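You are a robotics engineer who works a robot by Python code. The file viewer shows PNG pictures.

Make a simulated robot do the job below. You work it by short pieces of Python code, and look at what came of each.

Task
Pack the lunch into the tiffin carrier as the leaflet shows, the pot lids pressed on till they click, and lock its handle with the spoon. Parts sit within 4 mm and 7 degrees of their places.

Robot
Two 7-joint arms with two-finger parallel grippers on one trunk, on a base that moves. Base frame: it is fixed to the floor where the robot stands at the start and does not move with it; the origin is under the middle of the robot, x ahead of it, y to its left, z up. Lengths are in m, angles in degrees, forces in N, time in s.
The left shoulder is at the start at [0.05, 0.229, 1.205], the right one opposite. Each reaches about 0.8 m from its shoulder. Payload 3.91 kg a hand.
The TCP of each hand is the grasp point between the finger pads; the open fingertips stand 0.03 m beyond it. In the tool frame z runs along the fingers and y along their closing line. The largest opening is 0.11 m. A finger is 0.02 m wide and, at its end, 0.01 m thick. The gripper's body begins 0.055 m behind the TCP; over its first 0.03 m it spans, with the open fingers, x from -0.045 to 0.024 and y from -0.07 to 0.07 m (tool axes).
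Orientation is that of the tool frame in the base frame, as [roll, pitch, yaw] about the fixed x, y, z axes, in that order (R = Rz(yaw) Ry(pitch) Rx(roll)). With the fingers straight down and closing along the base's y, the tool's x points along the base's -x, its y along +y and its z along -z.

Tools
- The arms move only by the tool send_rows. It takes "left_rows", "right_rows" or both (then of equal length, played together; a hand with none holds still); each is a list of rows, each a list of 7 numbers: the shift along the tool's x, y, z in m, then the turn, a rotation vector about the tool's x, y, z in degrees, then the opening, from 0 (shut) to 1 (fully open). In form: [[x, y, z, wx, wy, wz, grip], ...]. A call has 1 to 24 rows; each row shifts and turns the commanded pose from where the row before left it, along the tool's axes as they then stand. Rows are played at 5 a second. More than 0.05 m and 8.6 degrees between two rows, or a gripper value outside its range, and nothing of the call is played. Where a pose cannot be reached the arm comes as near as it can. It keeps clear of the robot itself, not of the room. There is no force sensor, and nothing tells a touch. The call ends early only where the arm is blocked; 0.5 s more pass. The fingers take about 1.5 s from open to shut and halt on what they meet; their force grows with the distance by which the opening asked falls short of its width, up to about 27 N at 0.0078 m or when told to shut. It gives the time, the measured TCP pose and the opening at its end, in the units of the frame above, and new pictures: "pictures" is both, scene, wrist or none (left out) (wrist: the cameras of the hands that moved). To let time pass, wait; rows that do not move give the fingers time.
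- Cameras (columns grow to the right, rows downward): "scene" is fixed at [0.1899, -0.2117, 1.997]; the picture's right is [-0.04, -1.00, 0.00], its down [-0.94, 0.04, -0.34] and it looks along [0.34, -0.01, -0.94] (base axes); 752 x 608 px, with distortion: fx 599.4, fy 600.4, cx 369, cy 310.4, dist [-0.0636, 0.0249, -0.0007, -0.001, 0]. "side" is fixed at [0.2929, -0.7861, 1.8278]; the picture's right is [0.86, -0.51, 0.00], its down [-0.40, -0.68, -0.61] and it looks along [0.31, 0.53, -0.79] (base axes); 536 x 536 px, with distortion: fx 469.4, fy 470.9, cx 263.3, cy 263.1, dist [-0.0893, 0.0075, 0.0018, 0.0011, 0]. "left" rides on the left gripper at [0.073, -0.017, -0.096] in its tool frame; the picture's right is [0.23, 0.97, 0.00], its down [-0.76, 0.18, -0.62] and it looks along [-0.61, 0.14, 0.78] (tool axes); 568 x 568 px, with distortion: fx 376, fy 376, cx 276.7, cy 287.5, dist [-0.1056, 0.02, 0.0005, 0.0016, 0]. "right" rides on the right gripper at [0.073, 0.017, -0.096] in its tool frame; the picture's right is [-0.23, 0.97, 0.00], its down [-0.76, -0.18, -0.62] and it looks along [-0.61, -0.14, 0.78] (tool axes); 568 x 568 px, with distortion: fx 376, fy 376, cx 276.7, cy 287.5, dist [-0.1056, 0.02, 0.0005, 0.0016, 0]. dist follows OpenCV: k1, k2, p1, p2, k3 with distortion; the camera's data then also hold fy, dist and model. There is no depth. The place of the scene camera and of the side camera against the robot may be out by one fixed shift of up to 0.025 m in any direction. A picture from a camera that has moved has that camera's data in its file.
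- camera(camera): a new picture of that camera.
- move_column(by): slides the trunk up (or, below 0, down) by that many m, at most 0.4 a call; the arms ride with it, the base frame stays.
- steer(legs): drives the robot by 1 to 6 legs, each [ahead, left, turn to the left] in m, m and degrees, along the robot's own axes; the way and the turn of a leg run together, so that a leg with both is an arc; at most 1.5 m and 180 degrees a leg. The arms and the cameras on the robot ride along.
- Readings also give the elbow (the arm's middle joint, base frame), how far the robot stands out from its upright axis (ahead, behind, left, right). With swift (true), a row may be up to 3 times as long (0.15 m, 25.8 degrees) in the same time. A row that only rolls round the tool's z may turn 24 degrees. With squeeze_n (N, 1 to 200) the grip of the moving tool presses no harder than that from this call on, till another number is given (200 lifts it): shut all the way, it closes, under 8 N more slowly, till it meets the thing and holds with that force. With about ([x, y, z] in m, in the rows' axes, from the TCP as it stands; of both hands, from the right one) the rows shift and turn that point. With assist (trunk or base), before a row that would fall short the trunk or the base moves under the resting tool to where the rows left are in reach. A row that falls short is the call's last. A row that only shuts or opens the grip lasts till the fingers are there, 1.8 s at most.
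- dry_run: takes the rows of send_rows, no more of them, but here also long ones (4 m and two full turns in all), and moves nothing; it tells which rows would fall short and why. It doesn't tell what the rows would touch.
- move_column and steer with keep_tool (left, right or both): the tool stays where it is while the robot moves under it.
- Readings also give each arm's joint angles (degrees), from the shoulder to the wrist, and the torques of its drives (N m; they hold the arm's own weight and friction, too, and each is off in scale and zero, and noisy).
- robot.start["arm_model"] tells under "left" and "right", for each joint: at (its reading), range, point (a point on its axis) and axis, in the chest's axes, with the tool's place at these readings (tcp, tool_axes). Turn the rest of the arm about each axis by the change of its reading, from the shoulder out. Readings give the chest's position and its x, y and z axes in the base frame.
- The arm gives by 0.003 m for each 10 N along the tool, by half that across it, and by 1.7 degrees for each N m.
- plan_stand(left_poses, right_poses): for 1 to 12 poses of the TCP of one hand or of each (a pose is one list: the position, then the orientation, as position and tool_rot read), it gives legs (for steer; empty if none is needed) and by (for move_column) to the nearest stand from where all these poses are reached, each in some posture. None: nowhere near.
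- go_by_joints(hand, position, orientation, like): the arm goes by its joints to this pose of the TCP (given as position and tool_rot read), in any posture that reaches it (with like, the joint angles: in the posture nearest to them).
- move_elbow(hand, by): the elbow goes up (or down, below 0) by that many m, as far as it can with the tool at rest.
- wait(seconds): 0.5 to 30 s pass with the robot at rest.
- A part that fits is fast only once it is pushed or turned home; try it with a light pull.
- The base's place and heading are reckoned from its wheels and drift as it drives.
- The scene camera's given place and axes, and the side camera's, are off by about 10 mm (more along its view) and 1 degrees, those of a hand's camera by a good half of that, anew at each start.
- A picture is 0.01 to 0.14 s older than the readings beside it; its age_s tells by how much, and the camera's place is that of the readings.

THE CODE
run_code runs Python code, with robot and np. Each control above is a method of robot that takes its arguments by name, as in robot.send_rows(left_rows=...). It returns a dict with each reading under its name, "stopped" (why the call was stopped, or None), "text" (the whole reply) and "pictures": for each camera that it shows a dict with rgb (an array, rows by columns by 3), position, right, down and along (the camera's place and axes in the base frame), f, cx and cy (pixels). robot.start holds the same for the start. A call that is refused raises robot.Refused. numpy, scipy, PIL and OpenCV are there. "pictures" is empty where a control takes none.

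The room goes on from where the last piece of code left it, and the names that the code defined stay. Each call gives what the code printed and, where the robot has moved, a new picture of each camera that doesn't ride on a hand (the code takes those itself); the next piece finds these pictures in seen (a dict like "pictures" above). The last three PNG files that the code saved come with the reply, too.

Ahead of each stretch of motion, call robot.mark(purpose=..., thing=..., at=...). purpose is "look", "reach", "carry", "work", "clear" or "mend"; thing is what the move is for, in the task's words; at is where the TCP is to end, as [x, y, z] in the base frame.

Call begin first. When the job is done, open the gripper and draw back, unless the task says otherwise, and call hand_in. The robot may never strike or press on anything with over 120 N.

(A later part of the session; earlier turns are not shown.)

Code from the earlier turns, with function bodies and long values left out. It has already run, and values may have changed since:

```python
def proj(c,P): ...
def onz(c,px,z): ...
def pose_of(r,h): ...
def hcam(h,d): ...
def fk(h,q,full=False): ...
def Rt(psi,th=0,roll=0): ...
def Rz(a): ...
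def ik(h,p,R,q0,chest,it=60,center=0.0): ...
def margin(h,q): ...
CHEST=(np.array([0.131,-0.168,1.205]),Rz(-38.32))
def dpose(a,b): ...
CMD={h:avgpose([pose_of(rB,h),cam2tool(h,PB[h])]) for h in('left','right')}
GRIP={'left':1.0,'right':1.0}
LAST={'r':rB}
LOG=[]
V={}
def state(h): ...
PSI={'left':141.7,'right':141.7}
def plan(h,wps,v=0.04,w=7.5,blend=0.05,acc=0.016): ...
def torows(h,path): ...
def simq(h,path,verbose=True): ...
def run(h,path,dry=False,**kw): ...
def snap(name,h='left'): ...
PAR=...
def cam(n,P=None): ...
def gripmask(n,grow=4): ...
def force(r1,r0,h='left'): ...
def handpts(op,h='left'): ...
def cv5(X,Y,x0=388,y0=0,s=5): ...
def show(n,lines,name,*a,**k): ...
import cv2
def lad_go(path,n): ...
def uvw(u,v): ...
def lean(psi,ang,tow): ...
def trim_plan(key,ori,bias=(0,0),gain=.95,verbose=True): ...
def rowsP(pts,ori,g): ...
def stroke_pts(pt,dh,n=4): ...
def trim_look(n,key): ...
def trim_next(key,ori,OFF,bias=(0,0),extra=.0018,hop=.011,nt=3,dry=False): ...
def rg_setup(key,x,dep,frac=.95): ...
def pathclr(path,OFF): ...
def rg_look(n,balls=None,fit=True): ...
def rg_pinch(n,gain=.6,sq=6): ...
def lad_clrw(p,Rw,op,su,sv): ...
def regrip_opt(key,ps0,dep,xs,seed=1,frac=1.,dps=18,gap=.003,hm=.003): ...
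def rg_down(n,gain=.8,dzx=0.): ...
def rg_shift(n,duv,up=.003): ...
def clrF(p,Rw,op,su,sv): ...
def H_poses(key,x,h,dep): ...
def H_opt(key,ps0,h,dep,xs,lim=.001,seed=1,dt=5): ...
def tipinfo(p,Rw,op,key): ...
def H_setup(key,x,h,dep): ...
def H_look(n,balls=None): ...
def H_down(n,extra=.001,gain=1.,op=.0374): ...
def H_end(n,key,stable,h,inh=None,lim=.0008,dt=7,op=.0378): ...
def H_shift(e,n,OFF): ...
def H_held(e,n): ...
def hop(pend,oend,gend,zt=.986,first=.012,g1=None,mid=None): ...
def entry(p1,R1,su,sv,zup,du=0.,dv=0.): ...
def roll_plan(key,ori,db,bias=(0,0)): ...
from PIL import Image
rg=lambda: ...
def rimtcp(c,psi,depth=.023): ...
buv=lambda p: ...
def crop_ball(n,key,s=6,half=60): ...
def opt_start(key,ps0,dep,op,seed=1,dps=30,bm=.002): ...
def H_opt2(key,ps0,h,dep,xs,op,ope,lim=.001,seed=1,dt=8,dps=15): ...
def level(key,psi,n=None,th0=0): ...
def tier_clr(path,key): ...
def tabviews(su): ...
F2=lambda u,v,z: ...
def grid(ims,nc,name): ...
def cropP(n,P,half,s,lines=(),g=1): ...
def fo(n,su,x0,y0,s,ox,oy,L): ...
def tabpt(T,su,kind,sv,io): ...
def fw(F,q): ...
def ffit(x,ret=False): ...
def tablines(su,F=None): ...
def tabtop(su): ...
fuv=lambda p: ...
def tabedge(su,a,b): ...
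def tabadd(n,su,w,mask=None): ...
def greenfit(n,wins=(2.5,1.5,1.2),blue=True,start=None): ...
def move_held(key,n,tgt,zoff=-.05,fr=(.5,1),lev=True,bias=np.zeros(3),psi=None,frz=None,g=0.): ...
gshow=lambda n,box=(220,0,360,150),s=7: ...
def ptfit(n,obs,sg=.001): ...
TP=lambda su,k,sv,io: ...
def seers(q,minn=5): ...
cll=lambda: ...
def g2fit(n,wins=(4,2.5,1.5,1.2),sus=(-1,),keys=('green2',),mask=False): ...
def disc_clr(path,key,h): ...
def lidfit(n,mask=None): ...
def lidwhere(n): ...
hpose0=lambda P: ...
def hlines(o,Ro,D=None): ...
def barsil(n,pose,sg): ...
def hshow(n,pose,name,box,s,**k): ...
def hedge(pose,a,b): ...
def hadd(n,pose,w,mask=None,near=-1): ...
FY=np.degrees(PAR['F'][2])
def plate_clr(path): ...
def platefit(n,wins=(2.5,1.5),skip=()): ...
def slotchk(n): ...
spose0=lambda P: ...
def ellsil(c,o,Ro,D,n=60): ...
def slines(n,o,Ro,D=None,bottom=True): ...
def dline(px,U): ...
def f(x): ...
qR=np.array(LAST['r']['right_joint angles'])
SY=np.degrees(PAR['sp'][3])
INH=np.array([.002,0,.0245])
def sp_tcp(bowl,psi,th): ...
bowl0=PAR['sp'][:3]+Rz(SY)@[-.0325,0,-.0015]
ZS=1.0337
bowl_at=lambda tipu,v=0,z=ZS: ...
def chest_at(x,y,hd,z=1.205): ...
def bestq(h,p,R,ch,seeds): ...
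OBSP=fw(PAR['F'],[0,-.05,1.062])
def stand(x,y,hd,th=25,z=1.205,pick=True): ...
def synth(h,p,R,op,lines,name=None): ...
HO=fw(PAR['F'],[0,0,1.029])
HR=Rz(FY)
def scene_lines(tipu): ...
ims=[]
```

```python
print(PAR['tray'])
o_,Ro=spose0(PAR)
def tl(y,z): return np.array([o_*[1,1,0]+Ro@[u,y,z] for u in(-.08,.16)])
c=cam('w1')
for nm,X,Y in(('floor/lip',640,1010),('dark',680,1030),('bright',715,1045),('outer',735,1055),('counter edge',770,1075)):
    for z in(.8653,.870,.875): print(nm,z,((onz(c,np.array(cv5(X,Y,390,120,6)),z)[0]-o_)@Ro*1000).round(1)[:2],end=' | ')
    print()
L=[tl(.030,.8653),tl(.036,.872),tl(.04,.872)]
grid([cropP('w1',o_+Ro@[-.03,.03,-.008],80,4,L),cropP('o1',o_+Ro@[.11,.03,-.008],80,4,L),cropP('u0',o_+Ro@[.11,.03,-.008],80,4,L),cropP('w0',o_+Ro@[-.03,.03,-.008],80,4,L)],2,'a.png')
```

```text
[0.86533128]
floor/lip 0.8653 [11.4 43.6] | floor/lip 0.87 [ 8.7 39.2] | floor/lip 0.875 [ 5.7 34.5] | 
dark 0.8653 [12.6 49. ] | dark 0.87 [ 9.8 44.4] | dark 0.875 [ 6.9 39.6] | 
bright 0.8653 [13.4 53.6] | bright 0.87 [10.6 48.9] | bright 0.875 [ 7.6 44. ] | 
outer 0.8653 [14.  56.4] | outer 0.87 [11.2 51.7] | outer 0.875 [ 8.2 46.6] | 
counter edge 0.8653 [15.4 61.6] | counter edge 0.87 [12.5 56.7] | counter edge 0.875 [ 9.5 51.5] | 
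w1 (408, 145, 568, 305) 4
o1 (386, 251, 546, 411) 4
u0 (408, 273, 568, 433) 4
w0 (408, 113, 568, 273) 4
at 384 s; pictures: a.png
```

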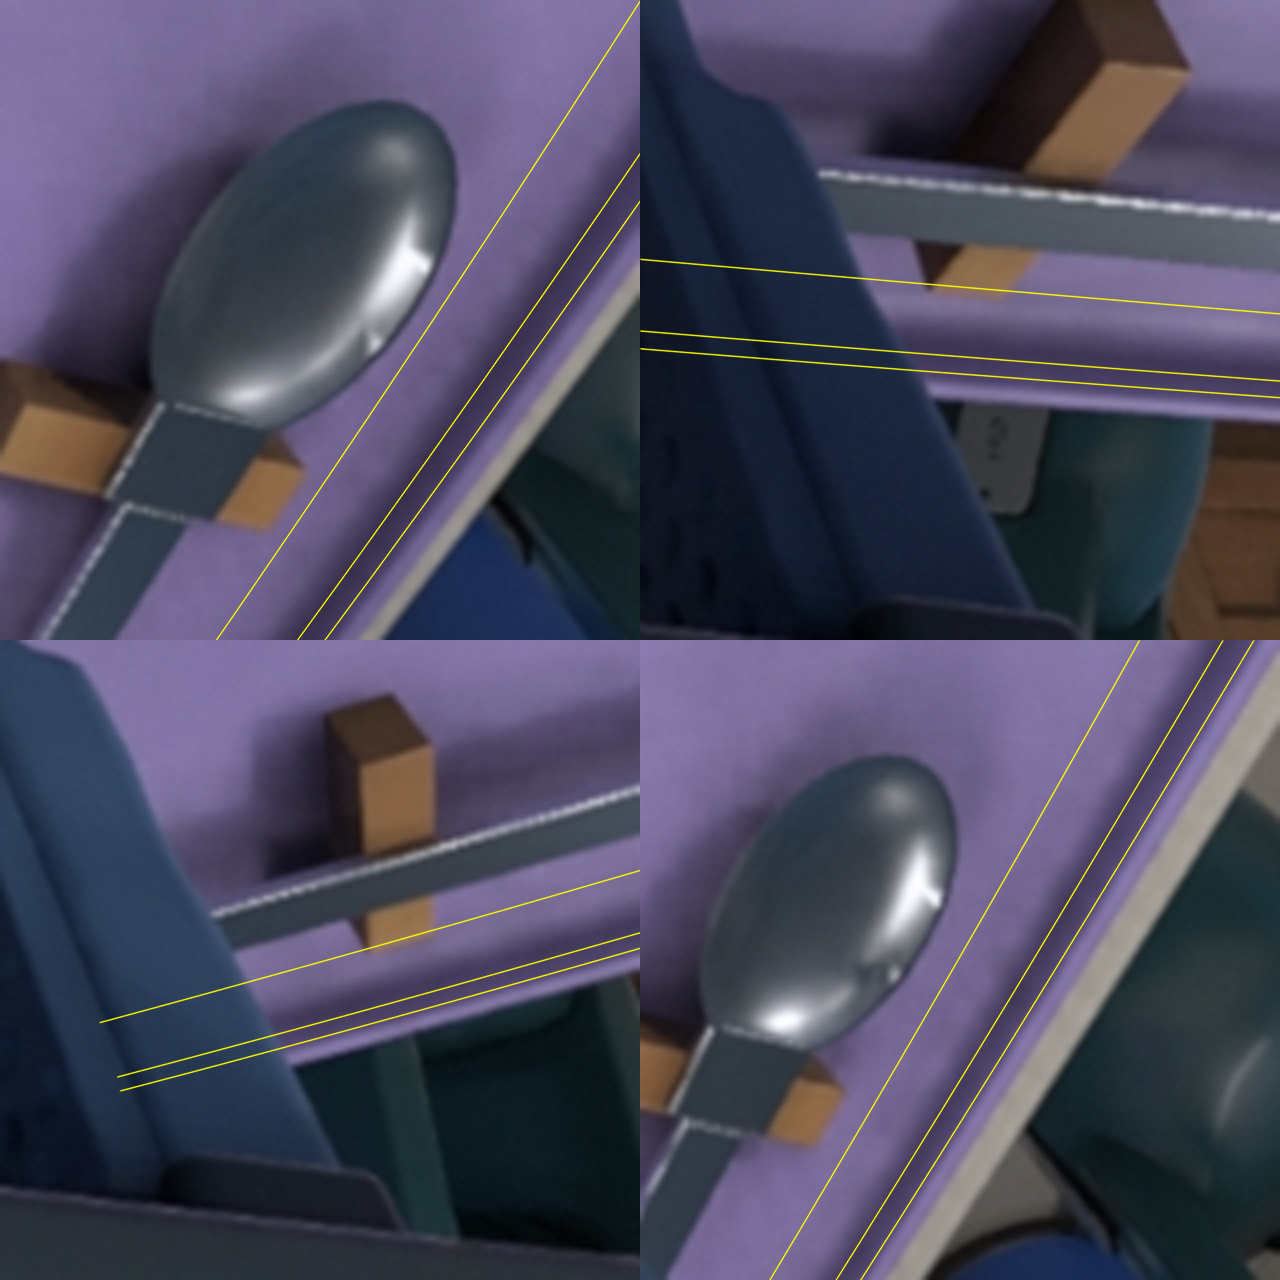

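```python
p0=CMD['left'][0].copy();o=(PSI['left'],*state('left')[2:])
robot.mark(purpose='clear',thing='handle',at=[float(p0[0]),float(p0[1]),1.14])
r0=LAST['r'];r=run('left',np.array([np.r_[p0+[0,0,.0008],o,0],np.r_[p0+[0,0,.0008],o,.04]]+rowsP([p0+[0,0,z] for z in(.008,.024,.04,.048)],o,.04)));print(force(r,r0))
snap('w6');PAR['v_w6']=PAR['v_w3'].copy()
PAR['hp2']=np.r_[HO,np.radians(FY)];hpose2=lambda P:(P['hp2'][:3],Rz(np.degrees(P['hp2'][3])))
show('w6',hlines(*hpose2(PAR))+tabtop(-1)+tabtop(1),'a.png',(170,0,400,330),4,dots=False)
```

```text
t=385.7 read-cmd [ 0.64 -1.72  2.3  -0.05  0.22 -0.19] open 0.04 q [106.3, 4.7, -93.3, 56.6, -75.1, 97.2, -12.9] chestz 1.2011 ["left joints allow a turn about the tool's z of: [160.0, -190.0]"]
[0.1 0.8 1.8]
w6 cam-cmd [ 1.39 -1.59  1.01 -0.07  0.27 -0.12]
at 386 s; pictures: scene, side, a.png
```

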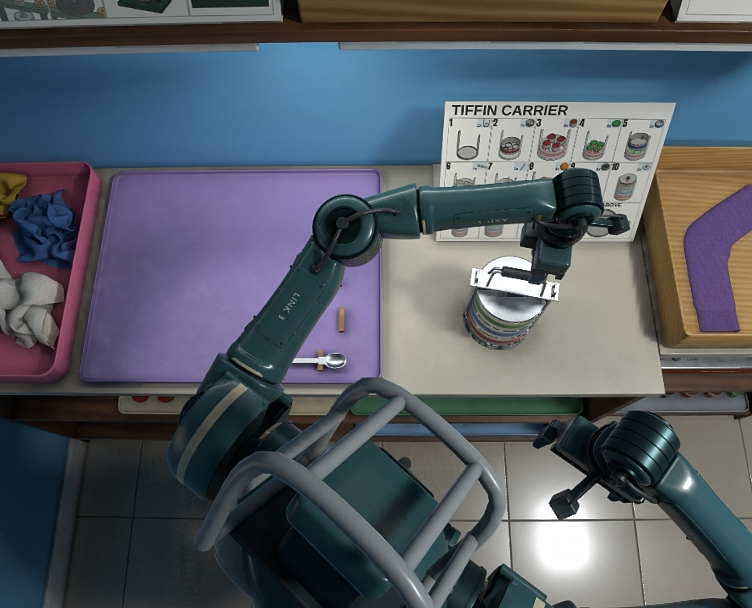

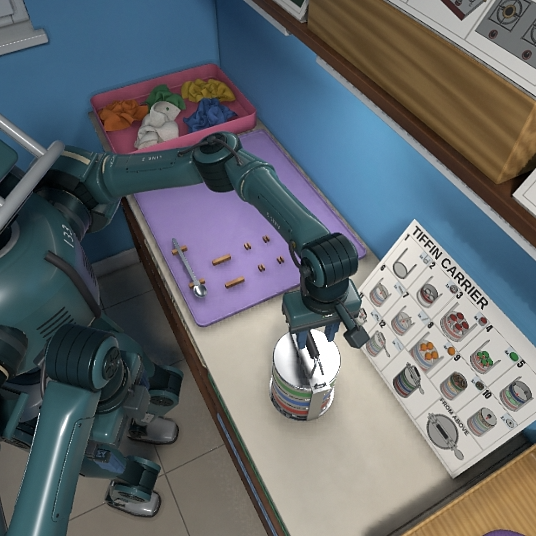

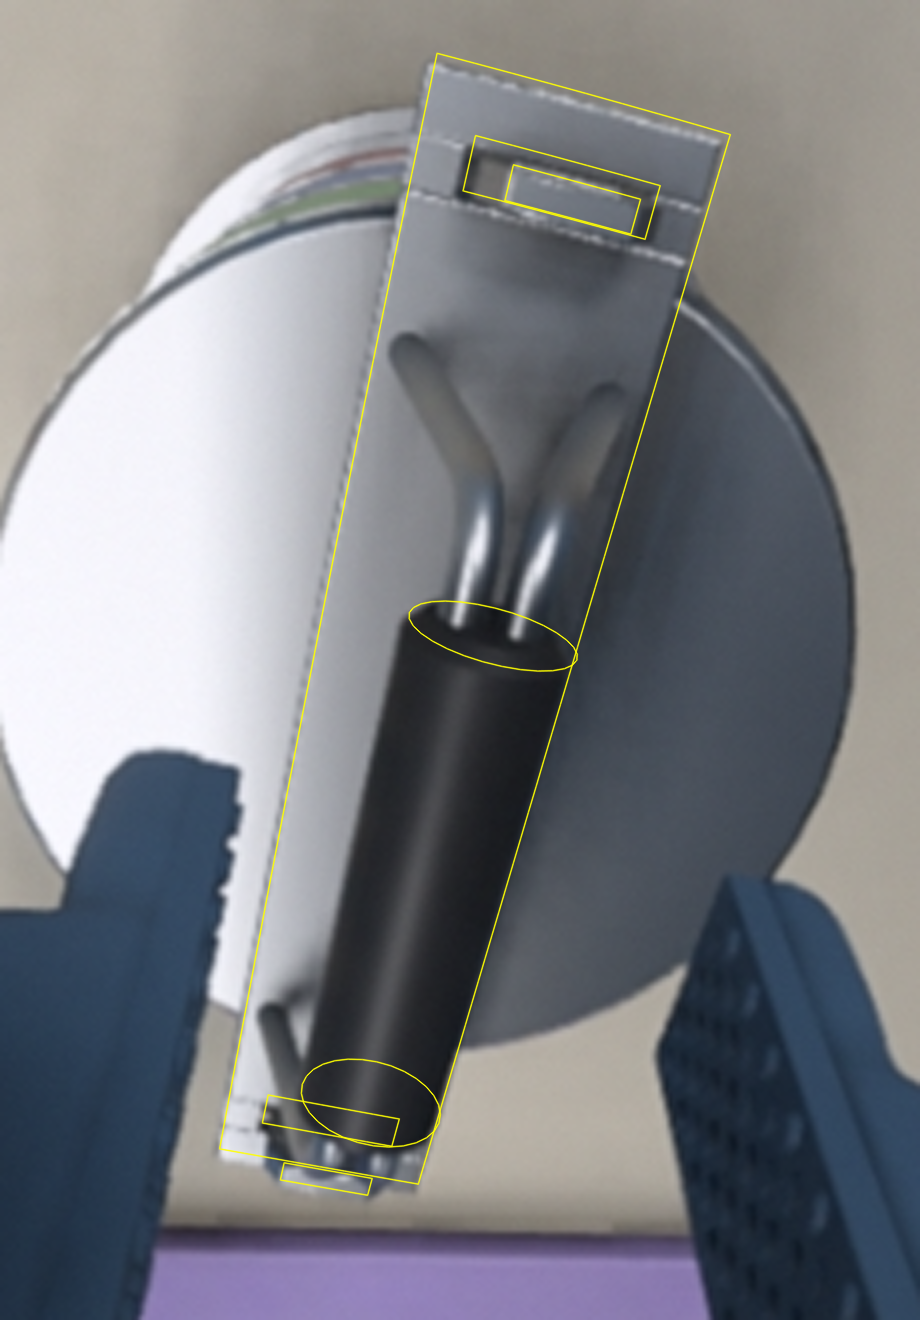

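```python
import inspect
s=robot.camera(camera='scene')['pictures']['scene'];d=robot.camera(camera='side')['pictures']['side']
Image.fromarray(s['rgb']).resize((1128,912),Image.LANCZOS).save('a.png');Image.fromarray(d['rgb']).resize((1072,1072),Image.LANCZOS).save('b.png')
print(LAST['r']['text'])
```

```text
time_s: 385.7
left_position: [0.5649, -0.4978, 1.1408]
left_tool_rot: [179.8, -0.1, -103.7]
left_opening: 0.04
left_joint angles: [106.3, 4.7, -93.3, 56.6, -75.1, 97.2, -12.9]
left_joint torques: [15.3, 2.34, 4.6, -2.6, 0.11, -0.26, 0.16]
left_elbow: [0.5511, -0.2047, 1.2877]
right_position: [0.2416, -0.504, 1.1858]
right_tool_rot: [179.9, 0.0, 141.7]
right_opening: 0.11
right_joint angles: [97.6, 50.9, -58.4, 128.2, -60.8, 115.1, -94.6]
right_joint torques: [8.1, -0.58, 4.26, -2.18, 0.03, -0.06, -0.03]
right_elbow: [0.0484, -0.6831, 1.2392]
left joints allow a turn about the tool's z of: [160.0, -190.0]
trunk travel left (down, up): [-0.421, 0.082]
robot x, y, heading: [0.1308, -0.1733, -38.4]
stands out: [0.616, 0.295, 0.299, 0.527]
chest position: [0.131, -0.169, 1.2011]
chest axes: [[0.7846, -0.62, 0.0001], [0.62, 0.7846, 0.0], [0.0, 0.0001, 1.0]]
at 386 s; pictures: a.png, b.png
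```

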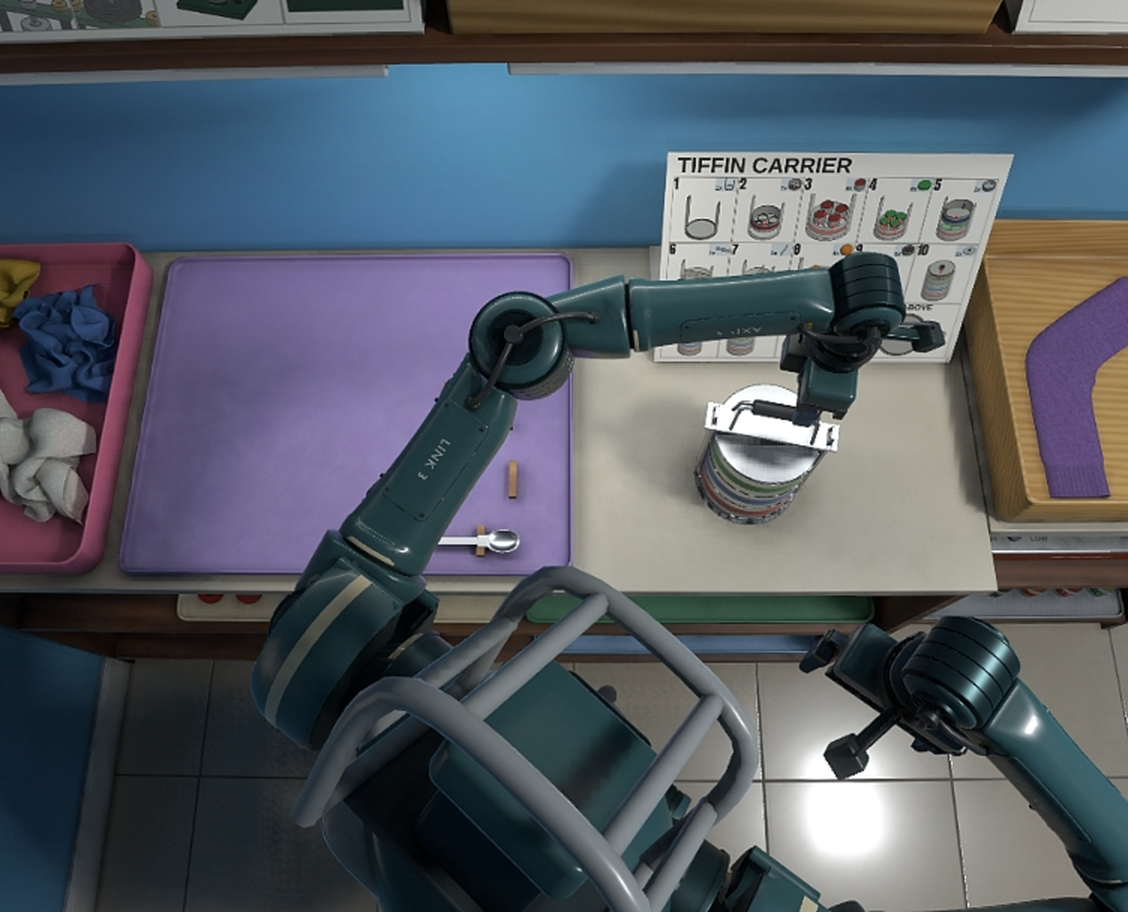

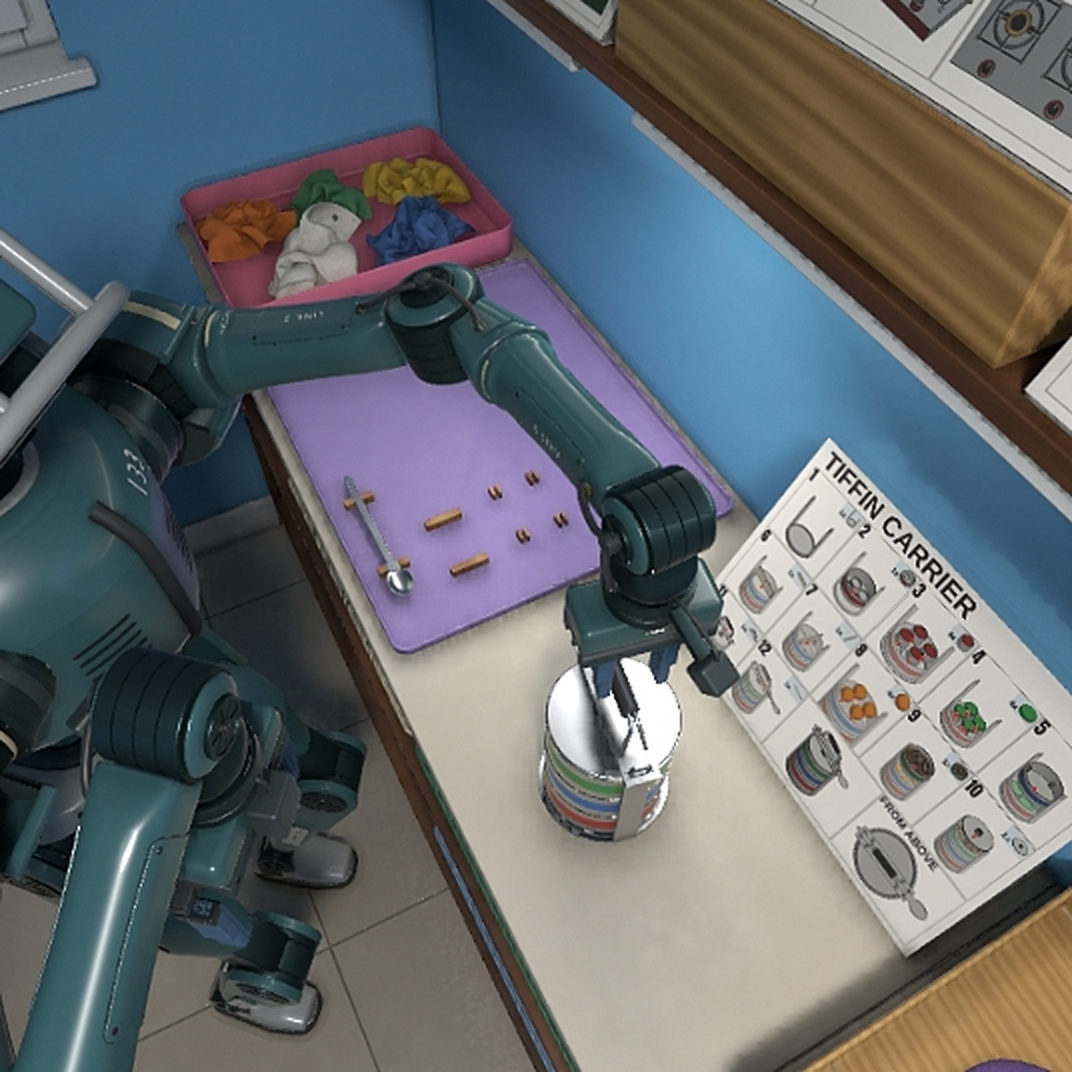

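```python
r0=LAST['r'];print([k for k in r0.keys()])
robot.mark(purpose='reach',thing='spoon',at=[float(x) for x in sp_tcp(bowl0,SY+180,30)])
r=robot.steer(legs=[[0.040,-0.072,15]]);print(r['text']);LAST['r']=r;RS0=r0;RS1=r
```

```text
['stopped', 'text', 'time_s', 'left_position', 'left_tool_rot', 'left_opening', 'left_joint angles', 'left_joint torques', 'left_elbow', 'right_position', 'right_tool_rot', 'right_opening', 'right_joint angles', 'right_joint torques', 'right_elbow', "left joints allow a turn about the tool's z of", 'trunk travel left (down, up)', 'robot x, y, heading', 'stands out', 'chest position', 'chest axes', 'pictures']
time_s: 387.3
left_position: [0.6335, -0.459, 1.1381]
left_tool_rot: [179.9, -0.1, -88.8]
left_opening: 0.04
left_joint angles: [106.2, 4.7, -93.3, 56.6, -75.1, 97.2, -12.9]
left_joint torques: [15.75, 2.49, 4.33, -2.18, 0.12, -0.3, 0.17]
left_elbow: [0.542, -0.1767, 1.2882]
right_position: [0.322, -0.5474, 1.1858]
right_tool_rot: [180.0, 0.0, 156.5]
right_opening: 0.11
right_joint angles: [97.6, 50.9, -58.4, 128.2, -60.8, 115.1, -94.6]
right_joint torques: [8.28, -0.2, 4.31, -1.91, -0.01, -0.06, -0.04]
right_elbow: [0.1816, -0.7728, 1.2379]
trunk travel left (down, up): [-0.421, 0.082]
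robot x, y, heading: [0.1278, -0.2509, -23.7]
stands out: [0.616, 0.295, 0.299, 0.528]
chest position: [0.129, -0.2513, 1.2011]
chest axes: [[0.9166, -0.3998, -0.0002], [0.3998, 0.9166, 0.0002], [0.0001, -0.0003, 1.0]]
at 387 s; pictures: scene, side
```

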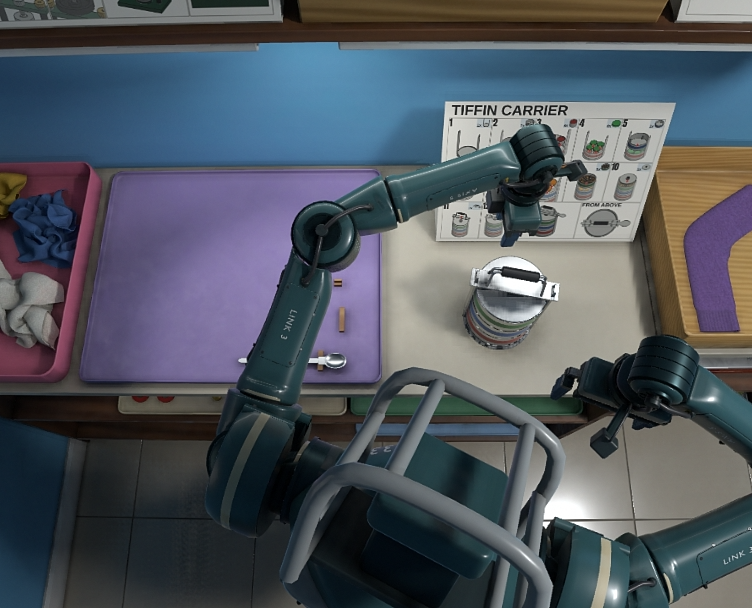

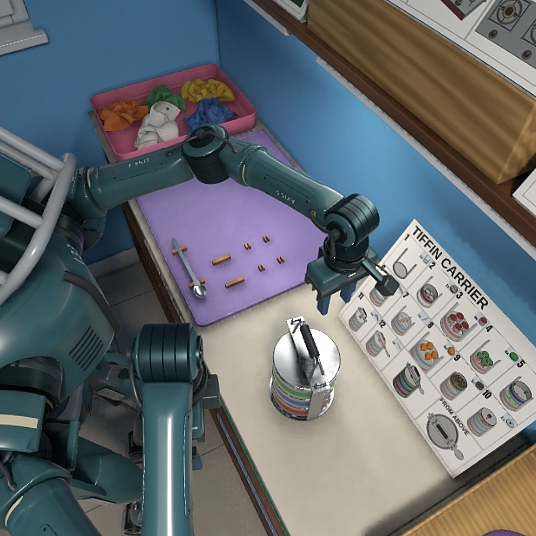

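```python
def chestof(r):
    A=np.array(r['chest axes']).T;return np.array(r['chest position']),np.degrees(np.arctan2(A[1,0],A[0,0]))
c0,h0=chestof(RS0);c1,h1=chestof(RS1);print(c0,h0,c1,h1)
c0=CHEST[0].copy();h0=np.degrees(np.arctan2(CHEST[1][1,0],CHEST[1][0,0]));print(h0)
CMDold={h:(CMD[h][0].copy(),CMD[h][1].copy()) for h in CMD}
dR=Rz(h1-h0)
for h in CMD:
    p=dR@(CMDold[h][0]-np.r_[c0[:2],0])+np.r_[c1[:2],0];R=dR@CMDold[h][1]
    print(h,'before',dpose(pose_of(RS0,h),CMDold[h]),'after',dpose(pose_of(RS1,h),(p,R)))
    CMD[h]=(p,R);PSI[h]+=h1-h0
CHEST=(np.r_[c1[:2],1.205],Rz(h1))
snap('x0','left');PAR['v_x0']=np.zeros(6);snap('xr0','right');PAR['v_xr0']=np.zeros(6)
print(robot.dry_run(left_rows=[[0,0,0,0,0,0,GRIP['left']]])['text'])
show('x0',tablines(1)+tablines(-1),'a.png',(0,0,568,568),2);show('xr0',tablines(1)+tablines(-1)+slines('xr0',*spose0(PAR)),'b.png',(0,0,568,568),2)
```

```text
[ 0.131  -0.169   1.2011] -38.316198765301905 [ 0.129  -0.2513  1.2011] -23.56573108979431
-38.31999999999999
left before [ 0.64 -1.72  2.3  -0.05  0.22 -0.19] after [ 1.98 -0.78 -0.4  -0.1   0.1  -0.04]
right before [-0.53  0.    0.95  0.09 -0.06 -0.02] after [-0.04  0.52  0.95  0.01  0.01  0.03]
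x0 cam-cmd [ 0.23 -1.12  0.62 -0.12  0.24 -0.18]
xr0 cam-cmd [-0.2   0.75 -1.51  0.06  0.12 -0.02]
every row is in reach
at 387 s; pictures: scene, side, a.png, b.png
```

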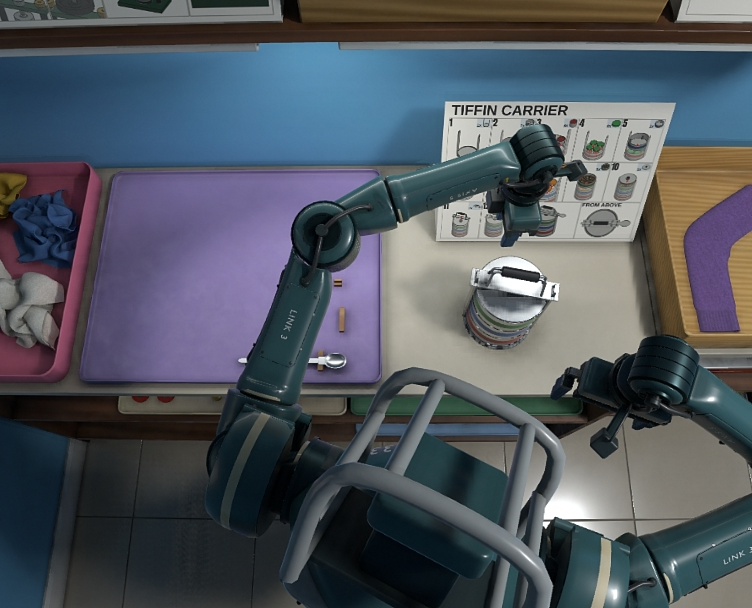

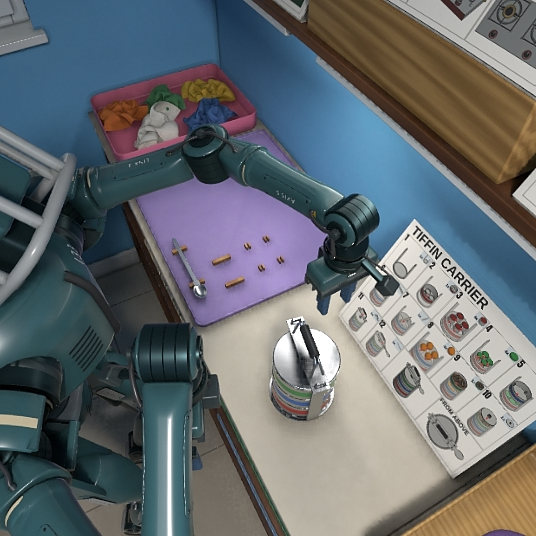

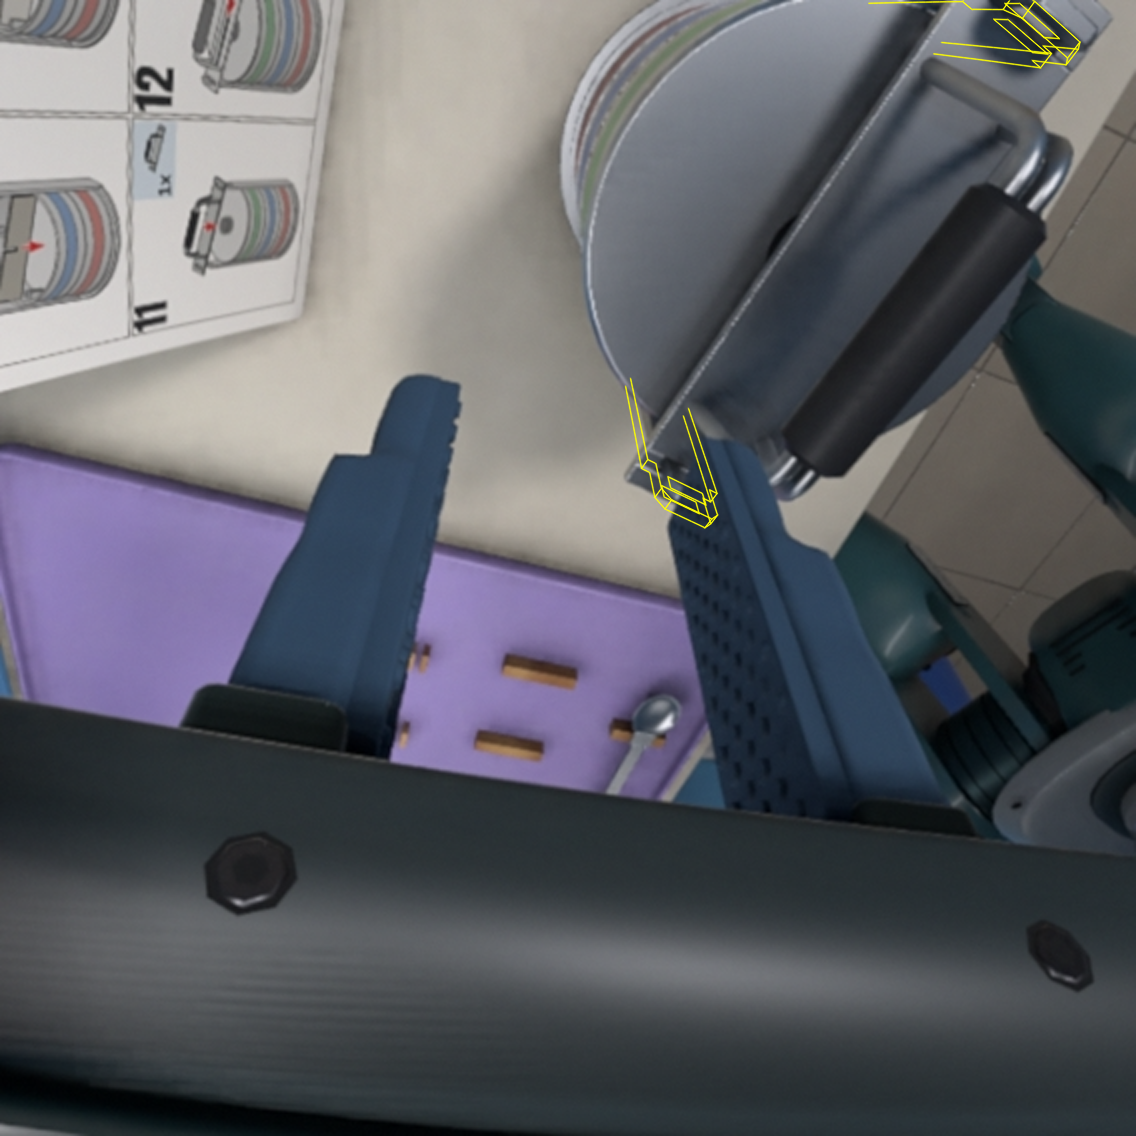

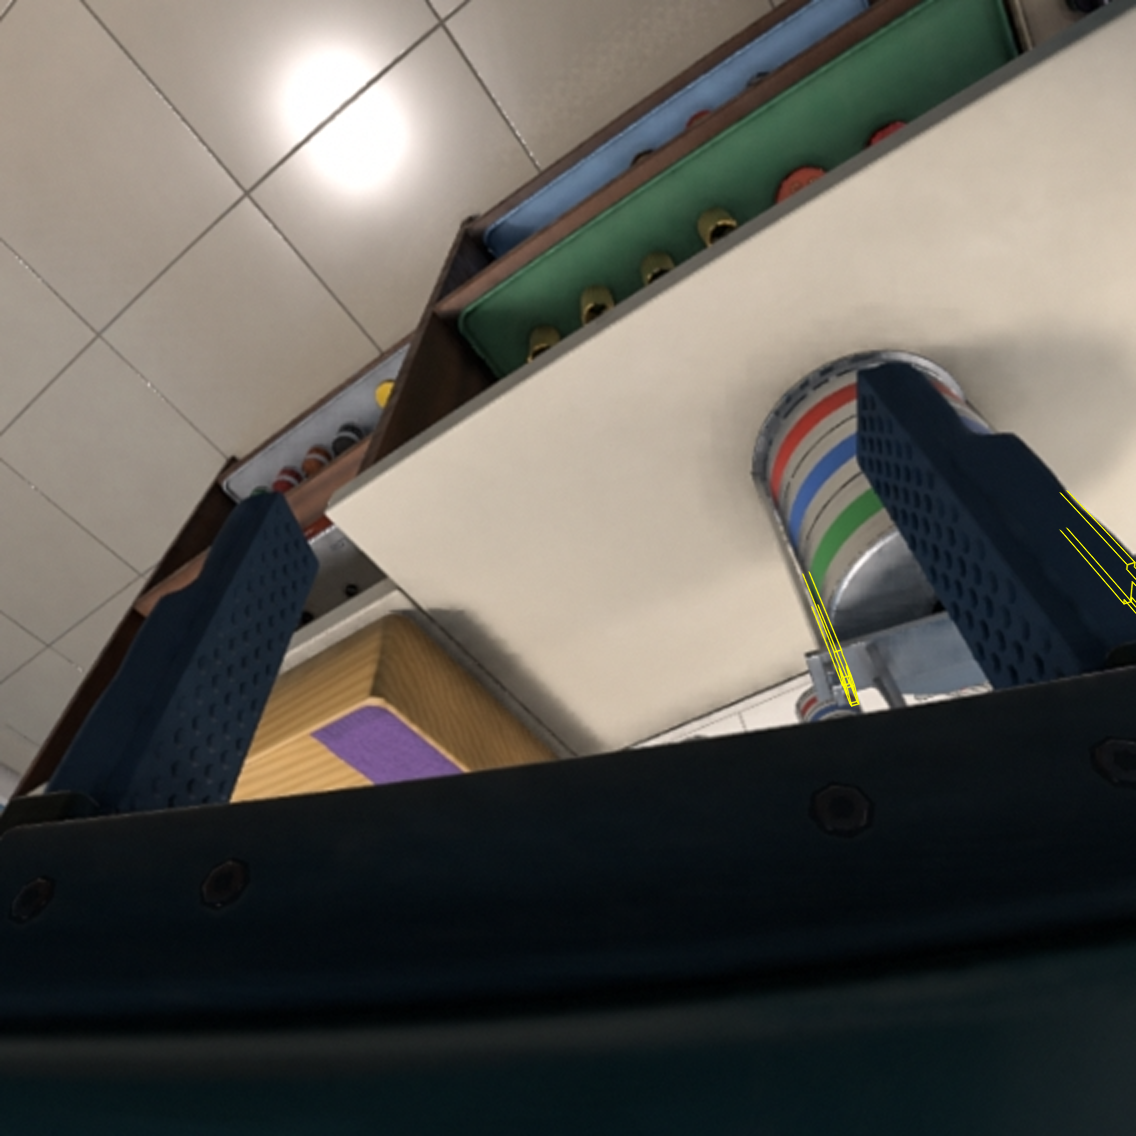

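```python
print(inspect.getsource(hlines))
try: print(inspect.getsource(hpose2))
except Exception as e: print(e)
HL=lambda n:hlines(n,*hpose2(PAR)) if 'n' in inspect.signature(hlines).parameters else hlines(*hpose2(PAR))
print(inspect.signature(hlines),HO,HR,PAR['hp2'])
ims=[cropP('x0',TP(-1,'top',0,0),40,7,tablines(-1)),cropP('x0',TP(1,'top',0,0),40,7,tablines(1)),cropP('x0',PAR['sp'][:3],40,7,slines('x0',*spose0(PAR))),cropP('xr0',TP(-1,'top',0,0),40,7,tablines(-1))]
grid(ims,2,'a.png')
```

```text
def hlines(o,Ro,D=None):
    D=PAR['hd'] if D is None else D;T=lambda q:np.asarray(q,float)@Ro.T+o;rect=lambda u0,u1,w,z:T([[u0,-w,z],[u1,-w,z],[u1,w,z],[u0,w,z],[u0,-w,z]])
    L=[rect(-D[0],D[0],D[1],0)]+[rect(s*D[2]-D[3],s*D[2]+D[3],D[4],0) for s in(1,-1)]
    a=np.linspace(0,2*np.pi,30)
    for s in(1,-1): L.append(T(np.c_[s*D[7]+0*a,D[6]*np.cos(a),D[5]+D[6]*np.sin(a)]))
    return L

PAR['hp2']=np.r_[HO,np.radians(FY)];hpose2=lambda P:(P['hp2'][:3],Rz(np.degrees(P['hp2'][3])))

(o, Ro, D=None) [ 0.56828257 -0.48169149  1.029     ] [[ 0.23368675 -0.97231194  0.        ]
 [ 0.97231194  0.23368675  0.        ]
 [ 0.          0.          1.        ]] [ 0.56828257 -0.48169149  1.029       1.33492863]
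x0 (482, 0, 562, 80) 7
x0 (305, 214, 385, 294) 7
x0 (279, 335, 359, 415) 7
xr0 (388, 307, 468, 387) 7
at 387 s; pictures: a.png
```

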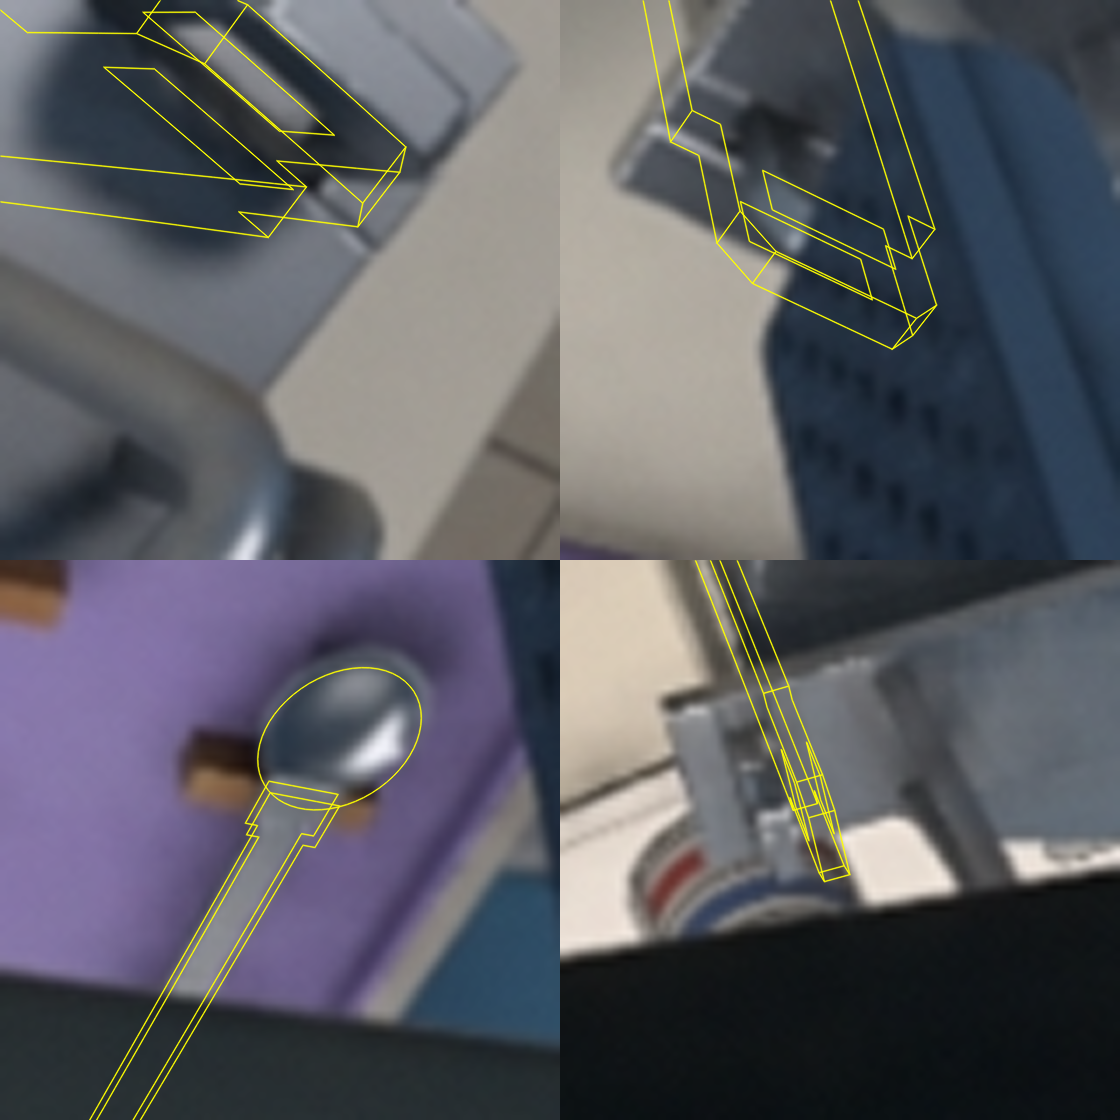

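```python
def resamp(path,h,n):
    p,ps,th,ro=state(h);ps+=360*round((PSI[h]-ps)/360);K=np.vstack([np.r_[p,ps,th,ro,GRIP[h]*.11],path])
    if len(path)>=n: return path
    return np.array([np.interp(np.linspace(0,len(path),n+1)[1:],np.arange(len(K)),K[:,j]) for j in range(7)]).T
def run2(pl,pr,dry=False,**kw):
    n=max(len(pl),len(pr));P={'left':resamp(pl,'left',n),'right':resamp(pr,'right',n)};m=int(np.ceil(n/24))
    for idx in np.array_split(np.arange(n),m):
        rows={h+'_rows':torows(h,P[h][idx]) for h in P}
        if dry: print(robot.dry_run(**rows)['text']);return
        r=robot.send_rows(**rows,**kw);LAST['r']=r
        for h in P:
            k=P[h][idx[-1]];CMD[h]=(k[:3].copy(),Rt(*k[3:6]));GRIP[h]=float(np.clip(k[6]/.11,0,1));PSI[h]=k[3];LOG.append((h,CMD[h],r))
            print(h,f"t={r['time_s']} read-cmd",dpose(pose_of(r,h),CMD[h]),'open',r[h+'_opening'],'q',r[h+'_joint angles'],'chestz',r['chest position'][2])
        print([l for l in r['text'].split('\n') if not l.startswith(('time_s','left_','right_','trunk tr','robot x','stands out','chest'))])
        if r['stopped']:
            print('STOPPED',r['stopped'])
            for h in P: CMD[h]=pose_of(r,h)
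            break
    return r
OBS_P=fw(PAR['F'],[0,-.06,1.068]);print(OBS_P,state('left'),state('right'),PSI)
pg=sp_tcp(bowl0,SY+180,30);print(pg)
pl=plan('left',[dict(p=OBS_P+[0,0,.04],psi=FY+255,th=8,g=0.005),dict(p=OBS_P,psi=FY+270,th=15,g=0)],v=.047,w=8.3,acc=.02)
pr=plan('right',[dict(p=[.39,-.36,1.05],psi=215,th=16,g=.07),dict(p=pg+[0,-.02,.045],psi=SY+180,th=30,g=.044)],v=.047,w=8.3,acc=.02,blend=.15)
print(len(pl),len(pr));ql=simq('left',pl);qr=simq('right',pr)
run2(pl,pr,dry=True)
```

```text
[ 0.62662129 -0.49571269  1.068     ] (array([ 0.63152182, -0.45821892,  1.1385    ]), np.float64(271.2400452078423), np.float64(-0.0), np.float64(0.0)) (array([ 0.32203788, -0.5479188 ,  1.18485251]), np.float64(156.4712906465018), np.float64(0.010479363842912067), np.float64(0.00951156374148306)) {'left': np.float64(271.2400452078423), 'right': np.float64(156.45426891020568)}
[ 0.48329778 -0.1627881   0.89961517]
11 16
rows 11 err 0.0 minmargin [ 64.  10.  42.  20.  89.  14. 126.] end [  98.  -13. -105.   22.  -61.  101.   46.]
rows 16 err 0.2208 minmargin [66. 22. 31.  8. 56.  2.  0.] end [ 104.    6. -116.   99.  -98.   36. -172.]
right hand would fall short: row 14, 15, 16 (row 14: joint 7 at its end (1 is at the shoulder); short by 0.014 m and 3.0 degrees; another posture of the arm reaches the last pose; with assist the robot looks for a place from which the rows are in reach)
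at 387 s; pictures: scene, side
```

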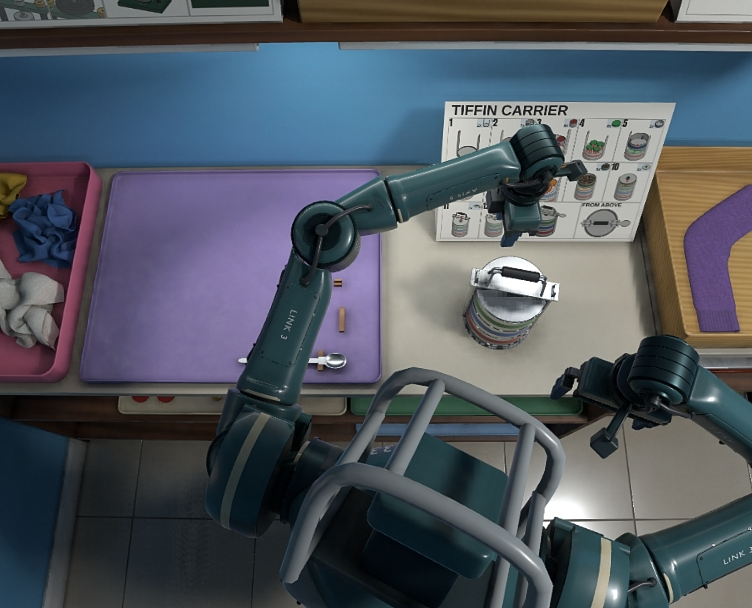

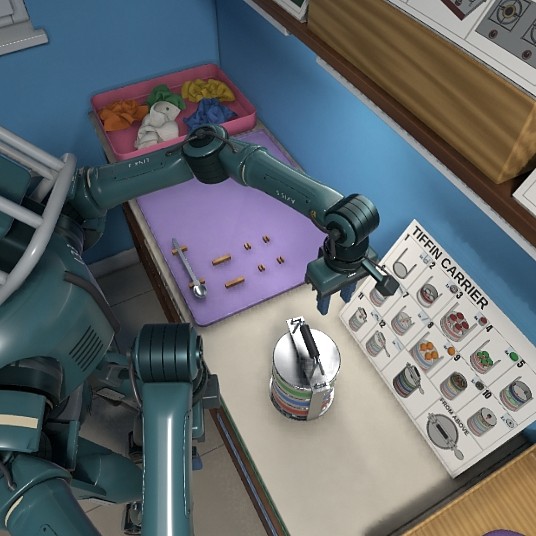

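```python
def d_carrier(P):
    q=(P-np.r_[PAR['F'][:2],0])@Rz(FY);r=np.hypot(q[:,0],q[:,1])
    d1=np.hypot(np.clip(r-.066,0,None),np.clip(q[:,2]-1.03,0,None))
    d2=np.linalg.norm(np.clip(np.abs(q-[0,0,.97])-[.078,.017,.074],0,None),axis=1)
    d3=np.linalg.norm(np.clip(np.abs(q-[0,0,1.05])-[.05,.015,.034],0,None),axis=1)
    return min(d1.min(),d2.min(),d3.min())
def armpts(h,q):
    tp,tR,pts,axs=fk(h,q,True);P=pts@CHEST[1].T+CHEST[0];return np.vstack([np.linspace(P[1],P[3],12),np.linspace(P[3],P[5],12),np.linspace(P[5],CHEST[1]@(tp-tR[:,2]*.08)+CHEST[0],6)]),P
from scipy.spatial.distance import cdist
def check2(pl,pr):
    n=max(len(pl),len(pr));A=resamp(pl,'left',n);B=resamp(pr,'right',n);ql=simq('left',A);qr=simq('right',B)
    for i in list(range(0,n,3))+[n-1]:
        hl=np.vstack(handpts(A[i,6],'left'))@Rt(*A[i,3:6]).T+A[i,:3];hr=np.vstack(handpts(B[i,6],'right'))@Rt(*B[i,3:6]).T+B[i,:3]
        al,_=armpts('left',ql[i]);ar,P=armpts('right',qr[i])
        print(i,B[i,:3].round(3),B[i,3:5].round(0),qr[i].round(0),'car L/R/Rarm',np.round(1000*np.array([d_carrier(hl),d_carrier(hr),d_carrier(ar)])),'arm-arm',round(1000*cdist(al,ar).min()),'Rhand-Larm',round(1000*cdist(al,hr[::5]).min()),'elb',P[3].round(2))
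pl=plan('left',[dict(p=OBS_P+[0.003,0,.04],psi=FY+255,th=8,g=0.005),dict(p=OBS_P,psi=FY+270,th=13,g=0)],v=.047,w=8.3,acc=.02)
pr=plan('right',[dict(p=[.39,-.40,1.08],psi=20,th=0,g=.08),dict(p=[.44,-.26,1.0],psi=-55,th=14,g=.05),dict(p=pg+[0,-.02,.045],psi=SY-180,th=30,g=.044)],v=.047,w=8.4,acc=.02,blend=.15)
print(len(pl),len(pr));check2(pl,pr)
n=len(pr);A=resamp(pl,'left',n)
def dry2(A,B):
    # merge to <=24 rows
    n=len(B);idx=np.unique(np.linspace(0,n-1,min(n,24)).round().astype(int))
    print(robot.dry_run(left_rows=torows('left',A[idx]),right_rows=torows('right',B[idx]))['text'])
dry2(A,pr)
```

```text
11 32
rows 32 err 0.0 minmargin [ 62.  12.  36.  27.  89.  17. 124.] end [ 101.  -11. -111.   29.  -55.   97.   48.]
rows 32 err 0.0 minmargin [58. 13. 34. 14. 91.  2. 12.] end [  96.  -10. -113.   91.  -73.   37.  160.]
0 [ 0.324 -0.543  1.182] [152.   0.] [ 98.  51. -61. 129. -62. 113. -91.] car L/R/Rarm [ 26. 185. 282.] arm-arm 319 Rhand-Larm 265 elb [ 0.18 -0.77  1.24]
3 [ 0.336 -0.517  1.163] [128.   0.] [102.  48. -69. 130. -64. 107. -64.] car L/R/Rarm [ 24. 152. 261.] arm-arm 298 Rhand-Larm 235 elb [ 0.2  -0.77  1.26]
6 [ 0.348 -0.491  1.144] [104.   0.] [107.  43. -79. 130. -65.  99. -37.] car L/R/Rarm [ 23. 126. 242.] arm-arm 274 Rhand-Larm 218 elb [ 0.21 -0.75  1.28]
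9 [ 0.361 -0.464  1.125] [79.  0.] [111.  38. -86. 129. -67.  92. -10.] car L/R/Rarm [ 23. 107. 226.] arm-arm 250 Rhand-Larm 174 elb [ 0.24 -0.74  1.3 ]
12 [ 0.373 -0.437  1.106] [54.  0.] [111.  31. -91. 127. -69.  87.  17.] car L/R/Rarm [ 23.  94. 206.] arm-arm 225 Rhand-Larm 138 elb [ 0.26 -0.72  1.31]
15 [ 0.386 -0.408  1.086] [29.  1.] [112.  24. -96. 124. -71.  82.  45.] car L/R/Rarm [ 25.  91. 189.] arm-arm 197 Rhand-Larm 126 elb [ 0.29 -0.69  1.31]
18 [ 0.4   -0.371  1.063] [5. 3.] [ 112.   15. -100.  118.  -70.   78.   70.] car L/R/Rarm [ 27.  93. 174.] arm-arm 158 Rhand-Larm 117 elb [ 0.32 -0.65  1.31]
21 [ 0.416 -0.326  1.038] [-20.   7.] [ 109.    6. -103.  109.  -67.   74.   93.] car L/R/Rarm [ 29.  71. 167.] arm-arm 120 Rhand-Larm 70 elb [ 0.35 -0.61  1.3 ]
24 [ 0.434 -0.281  1.011] [-44.  12.] [ 106.   -1. -105.  101.  -65.   67.  114.] car L/R/Rarm [ 30.  73. 170.] arm-arm 102 Rhand-Larm 49 elb [ 0.37 -0.58  1.28]
27 [ 0.455 -0.234  0.981] [-67.  20.] [ 101.   -5. -108.   95.  -66.   56.  134.] car L/R/Rarm [ 21.  76. 165.] arm-arm 112 Rhand-Larm 61 elb [ 0.38 -0.56  1.26]
30 [ 0.48  -0.189  0.949] [-89.  29.] [  96.   -9. -112.   91.  -72.   40.  156.] car L/R/Rarm [  9. 102. 149.] arm-arm 140 Rhand-Larm 89 elb [ 0.39 -0.54  1.23]
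31 [ 0.483 -0.183  0.945] [-92.  30.] [  96.  -10. -113.   91.  -73.   37.  160.] car L/R/Rarm [  7. 109. 149.] arm-arm 144 Rhand-Larm 95 elb [ 0.39 -0.54  1.23]
right hand would fall short: row 20 (row 20: the arm would meet the other arm; short by 0.007 m and 3.0 degrees; another posture of the arm reaches the last pose; with assist the robot looks for a place from which the rows are in reach)
at 387 s; pictures: scene, side
```

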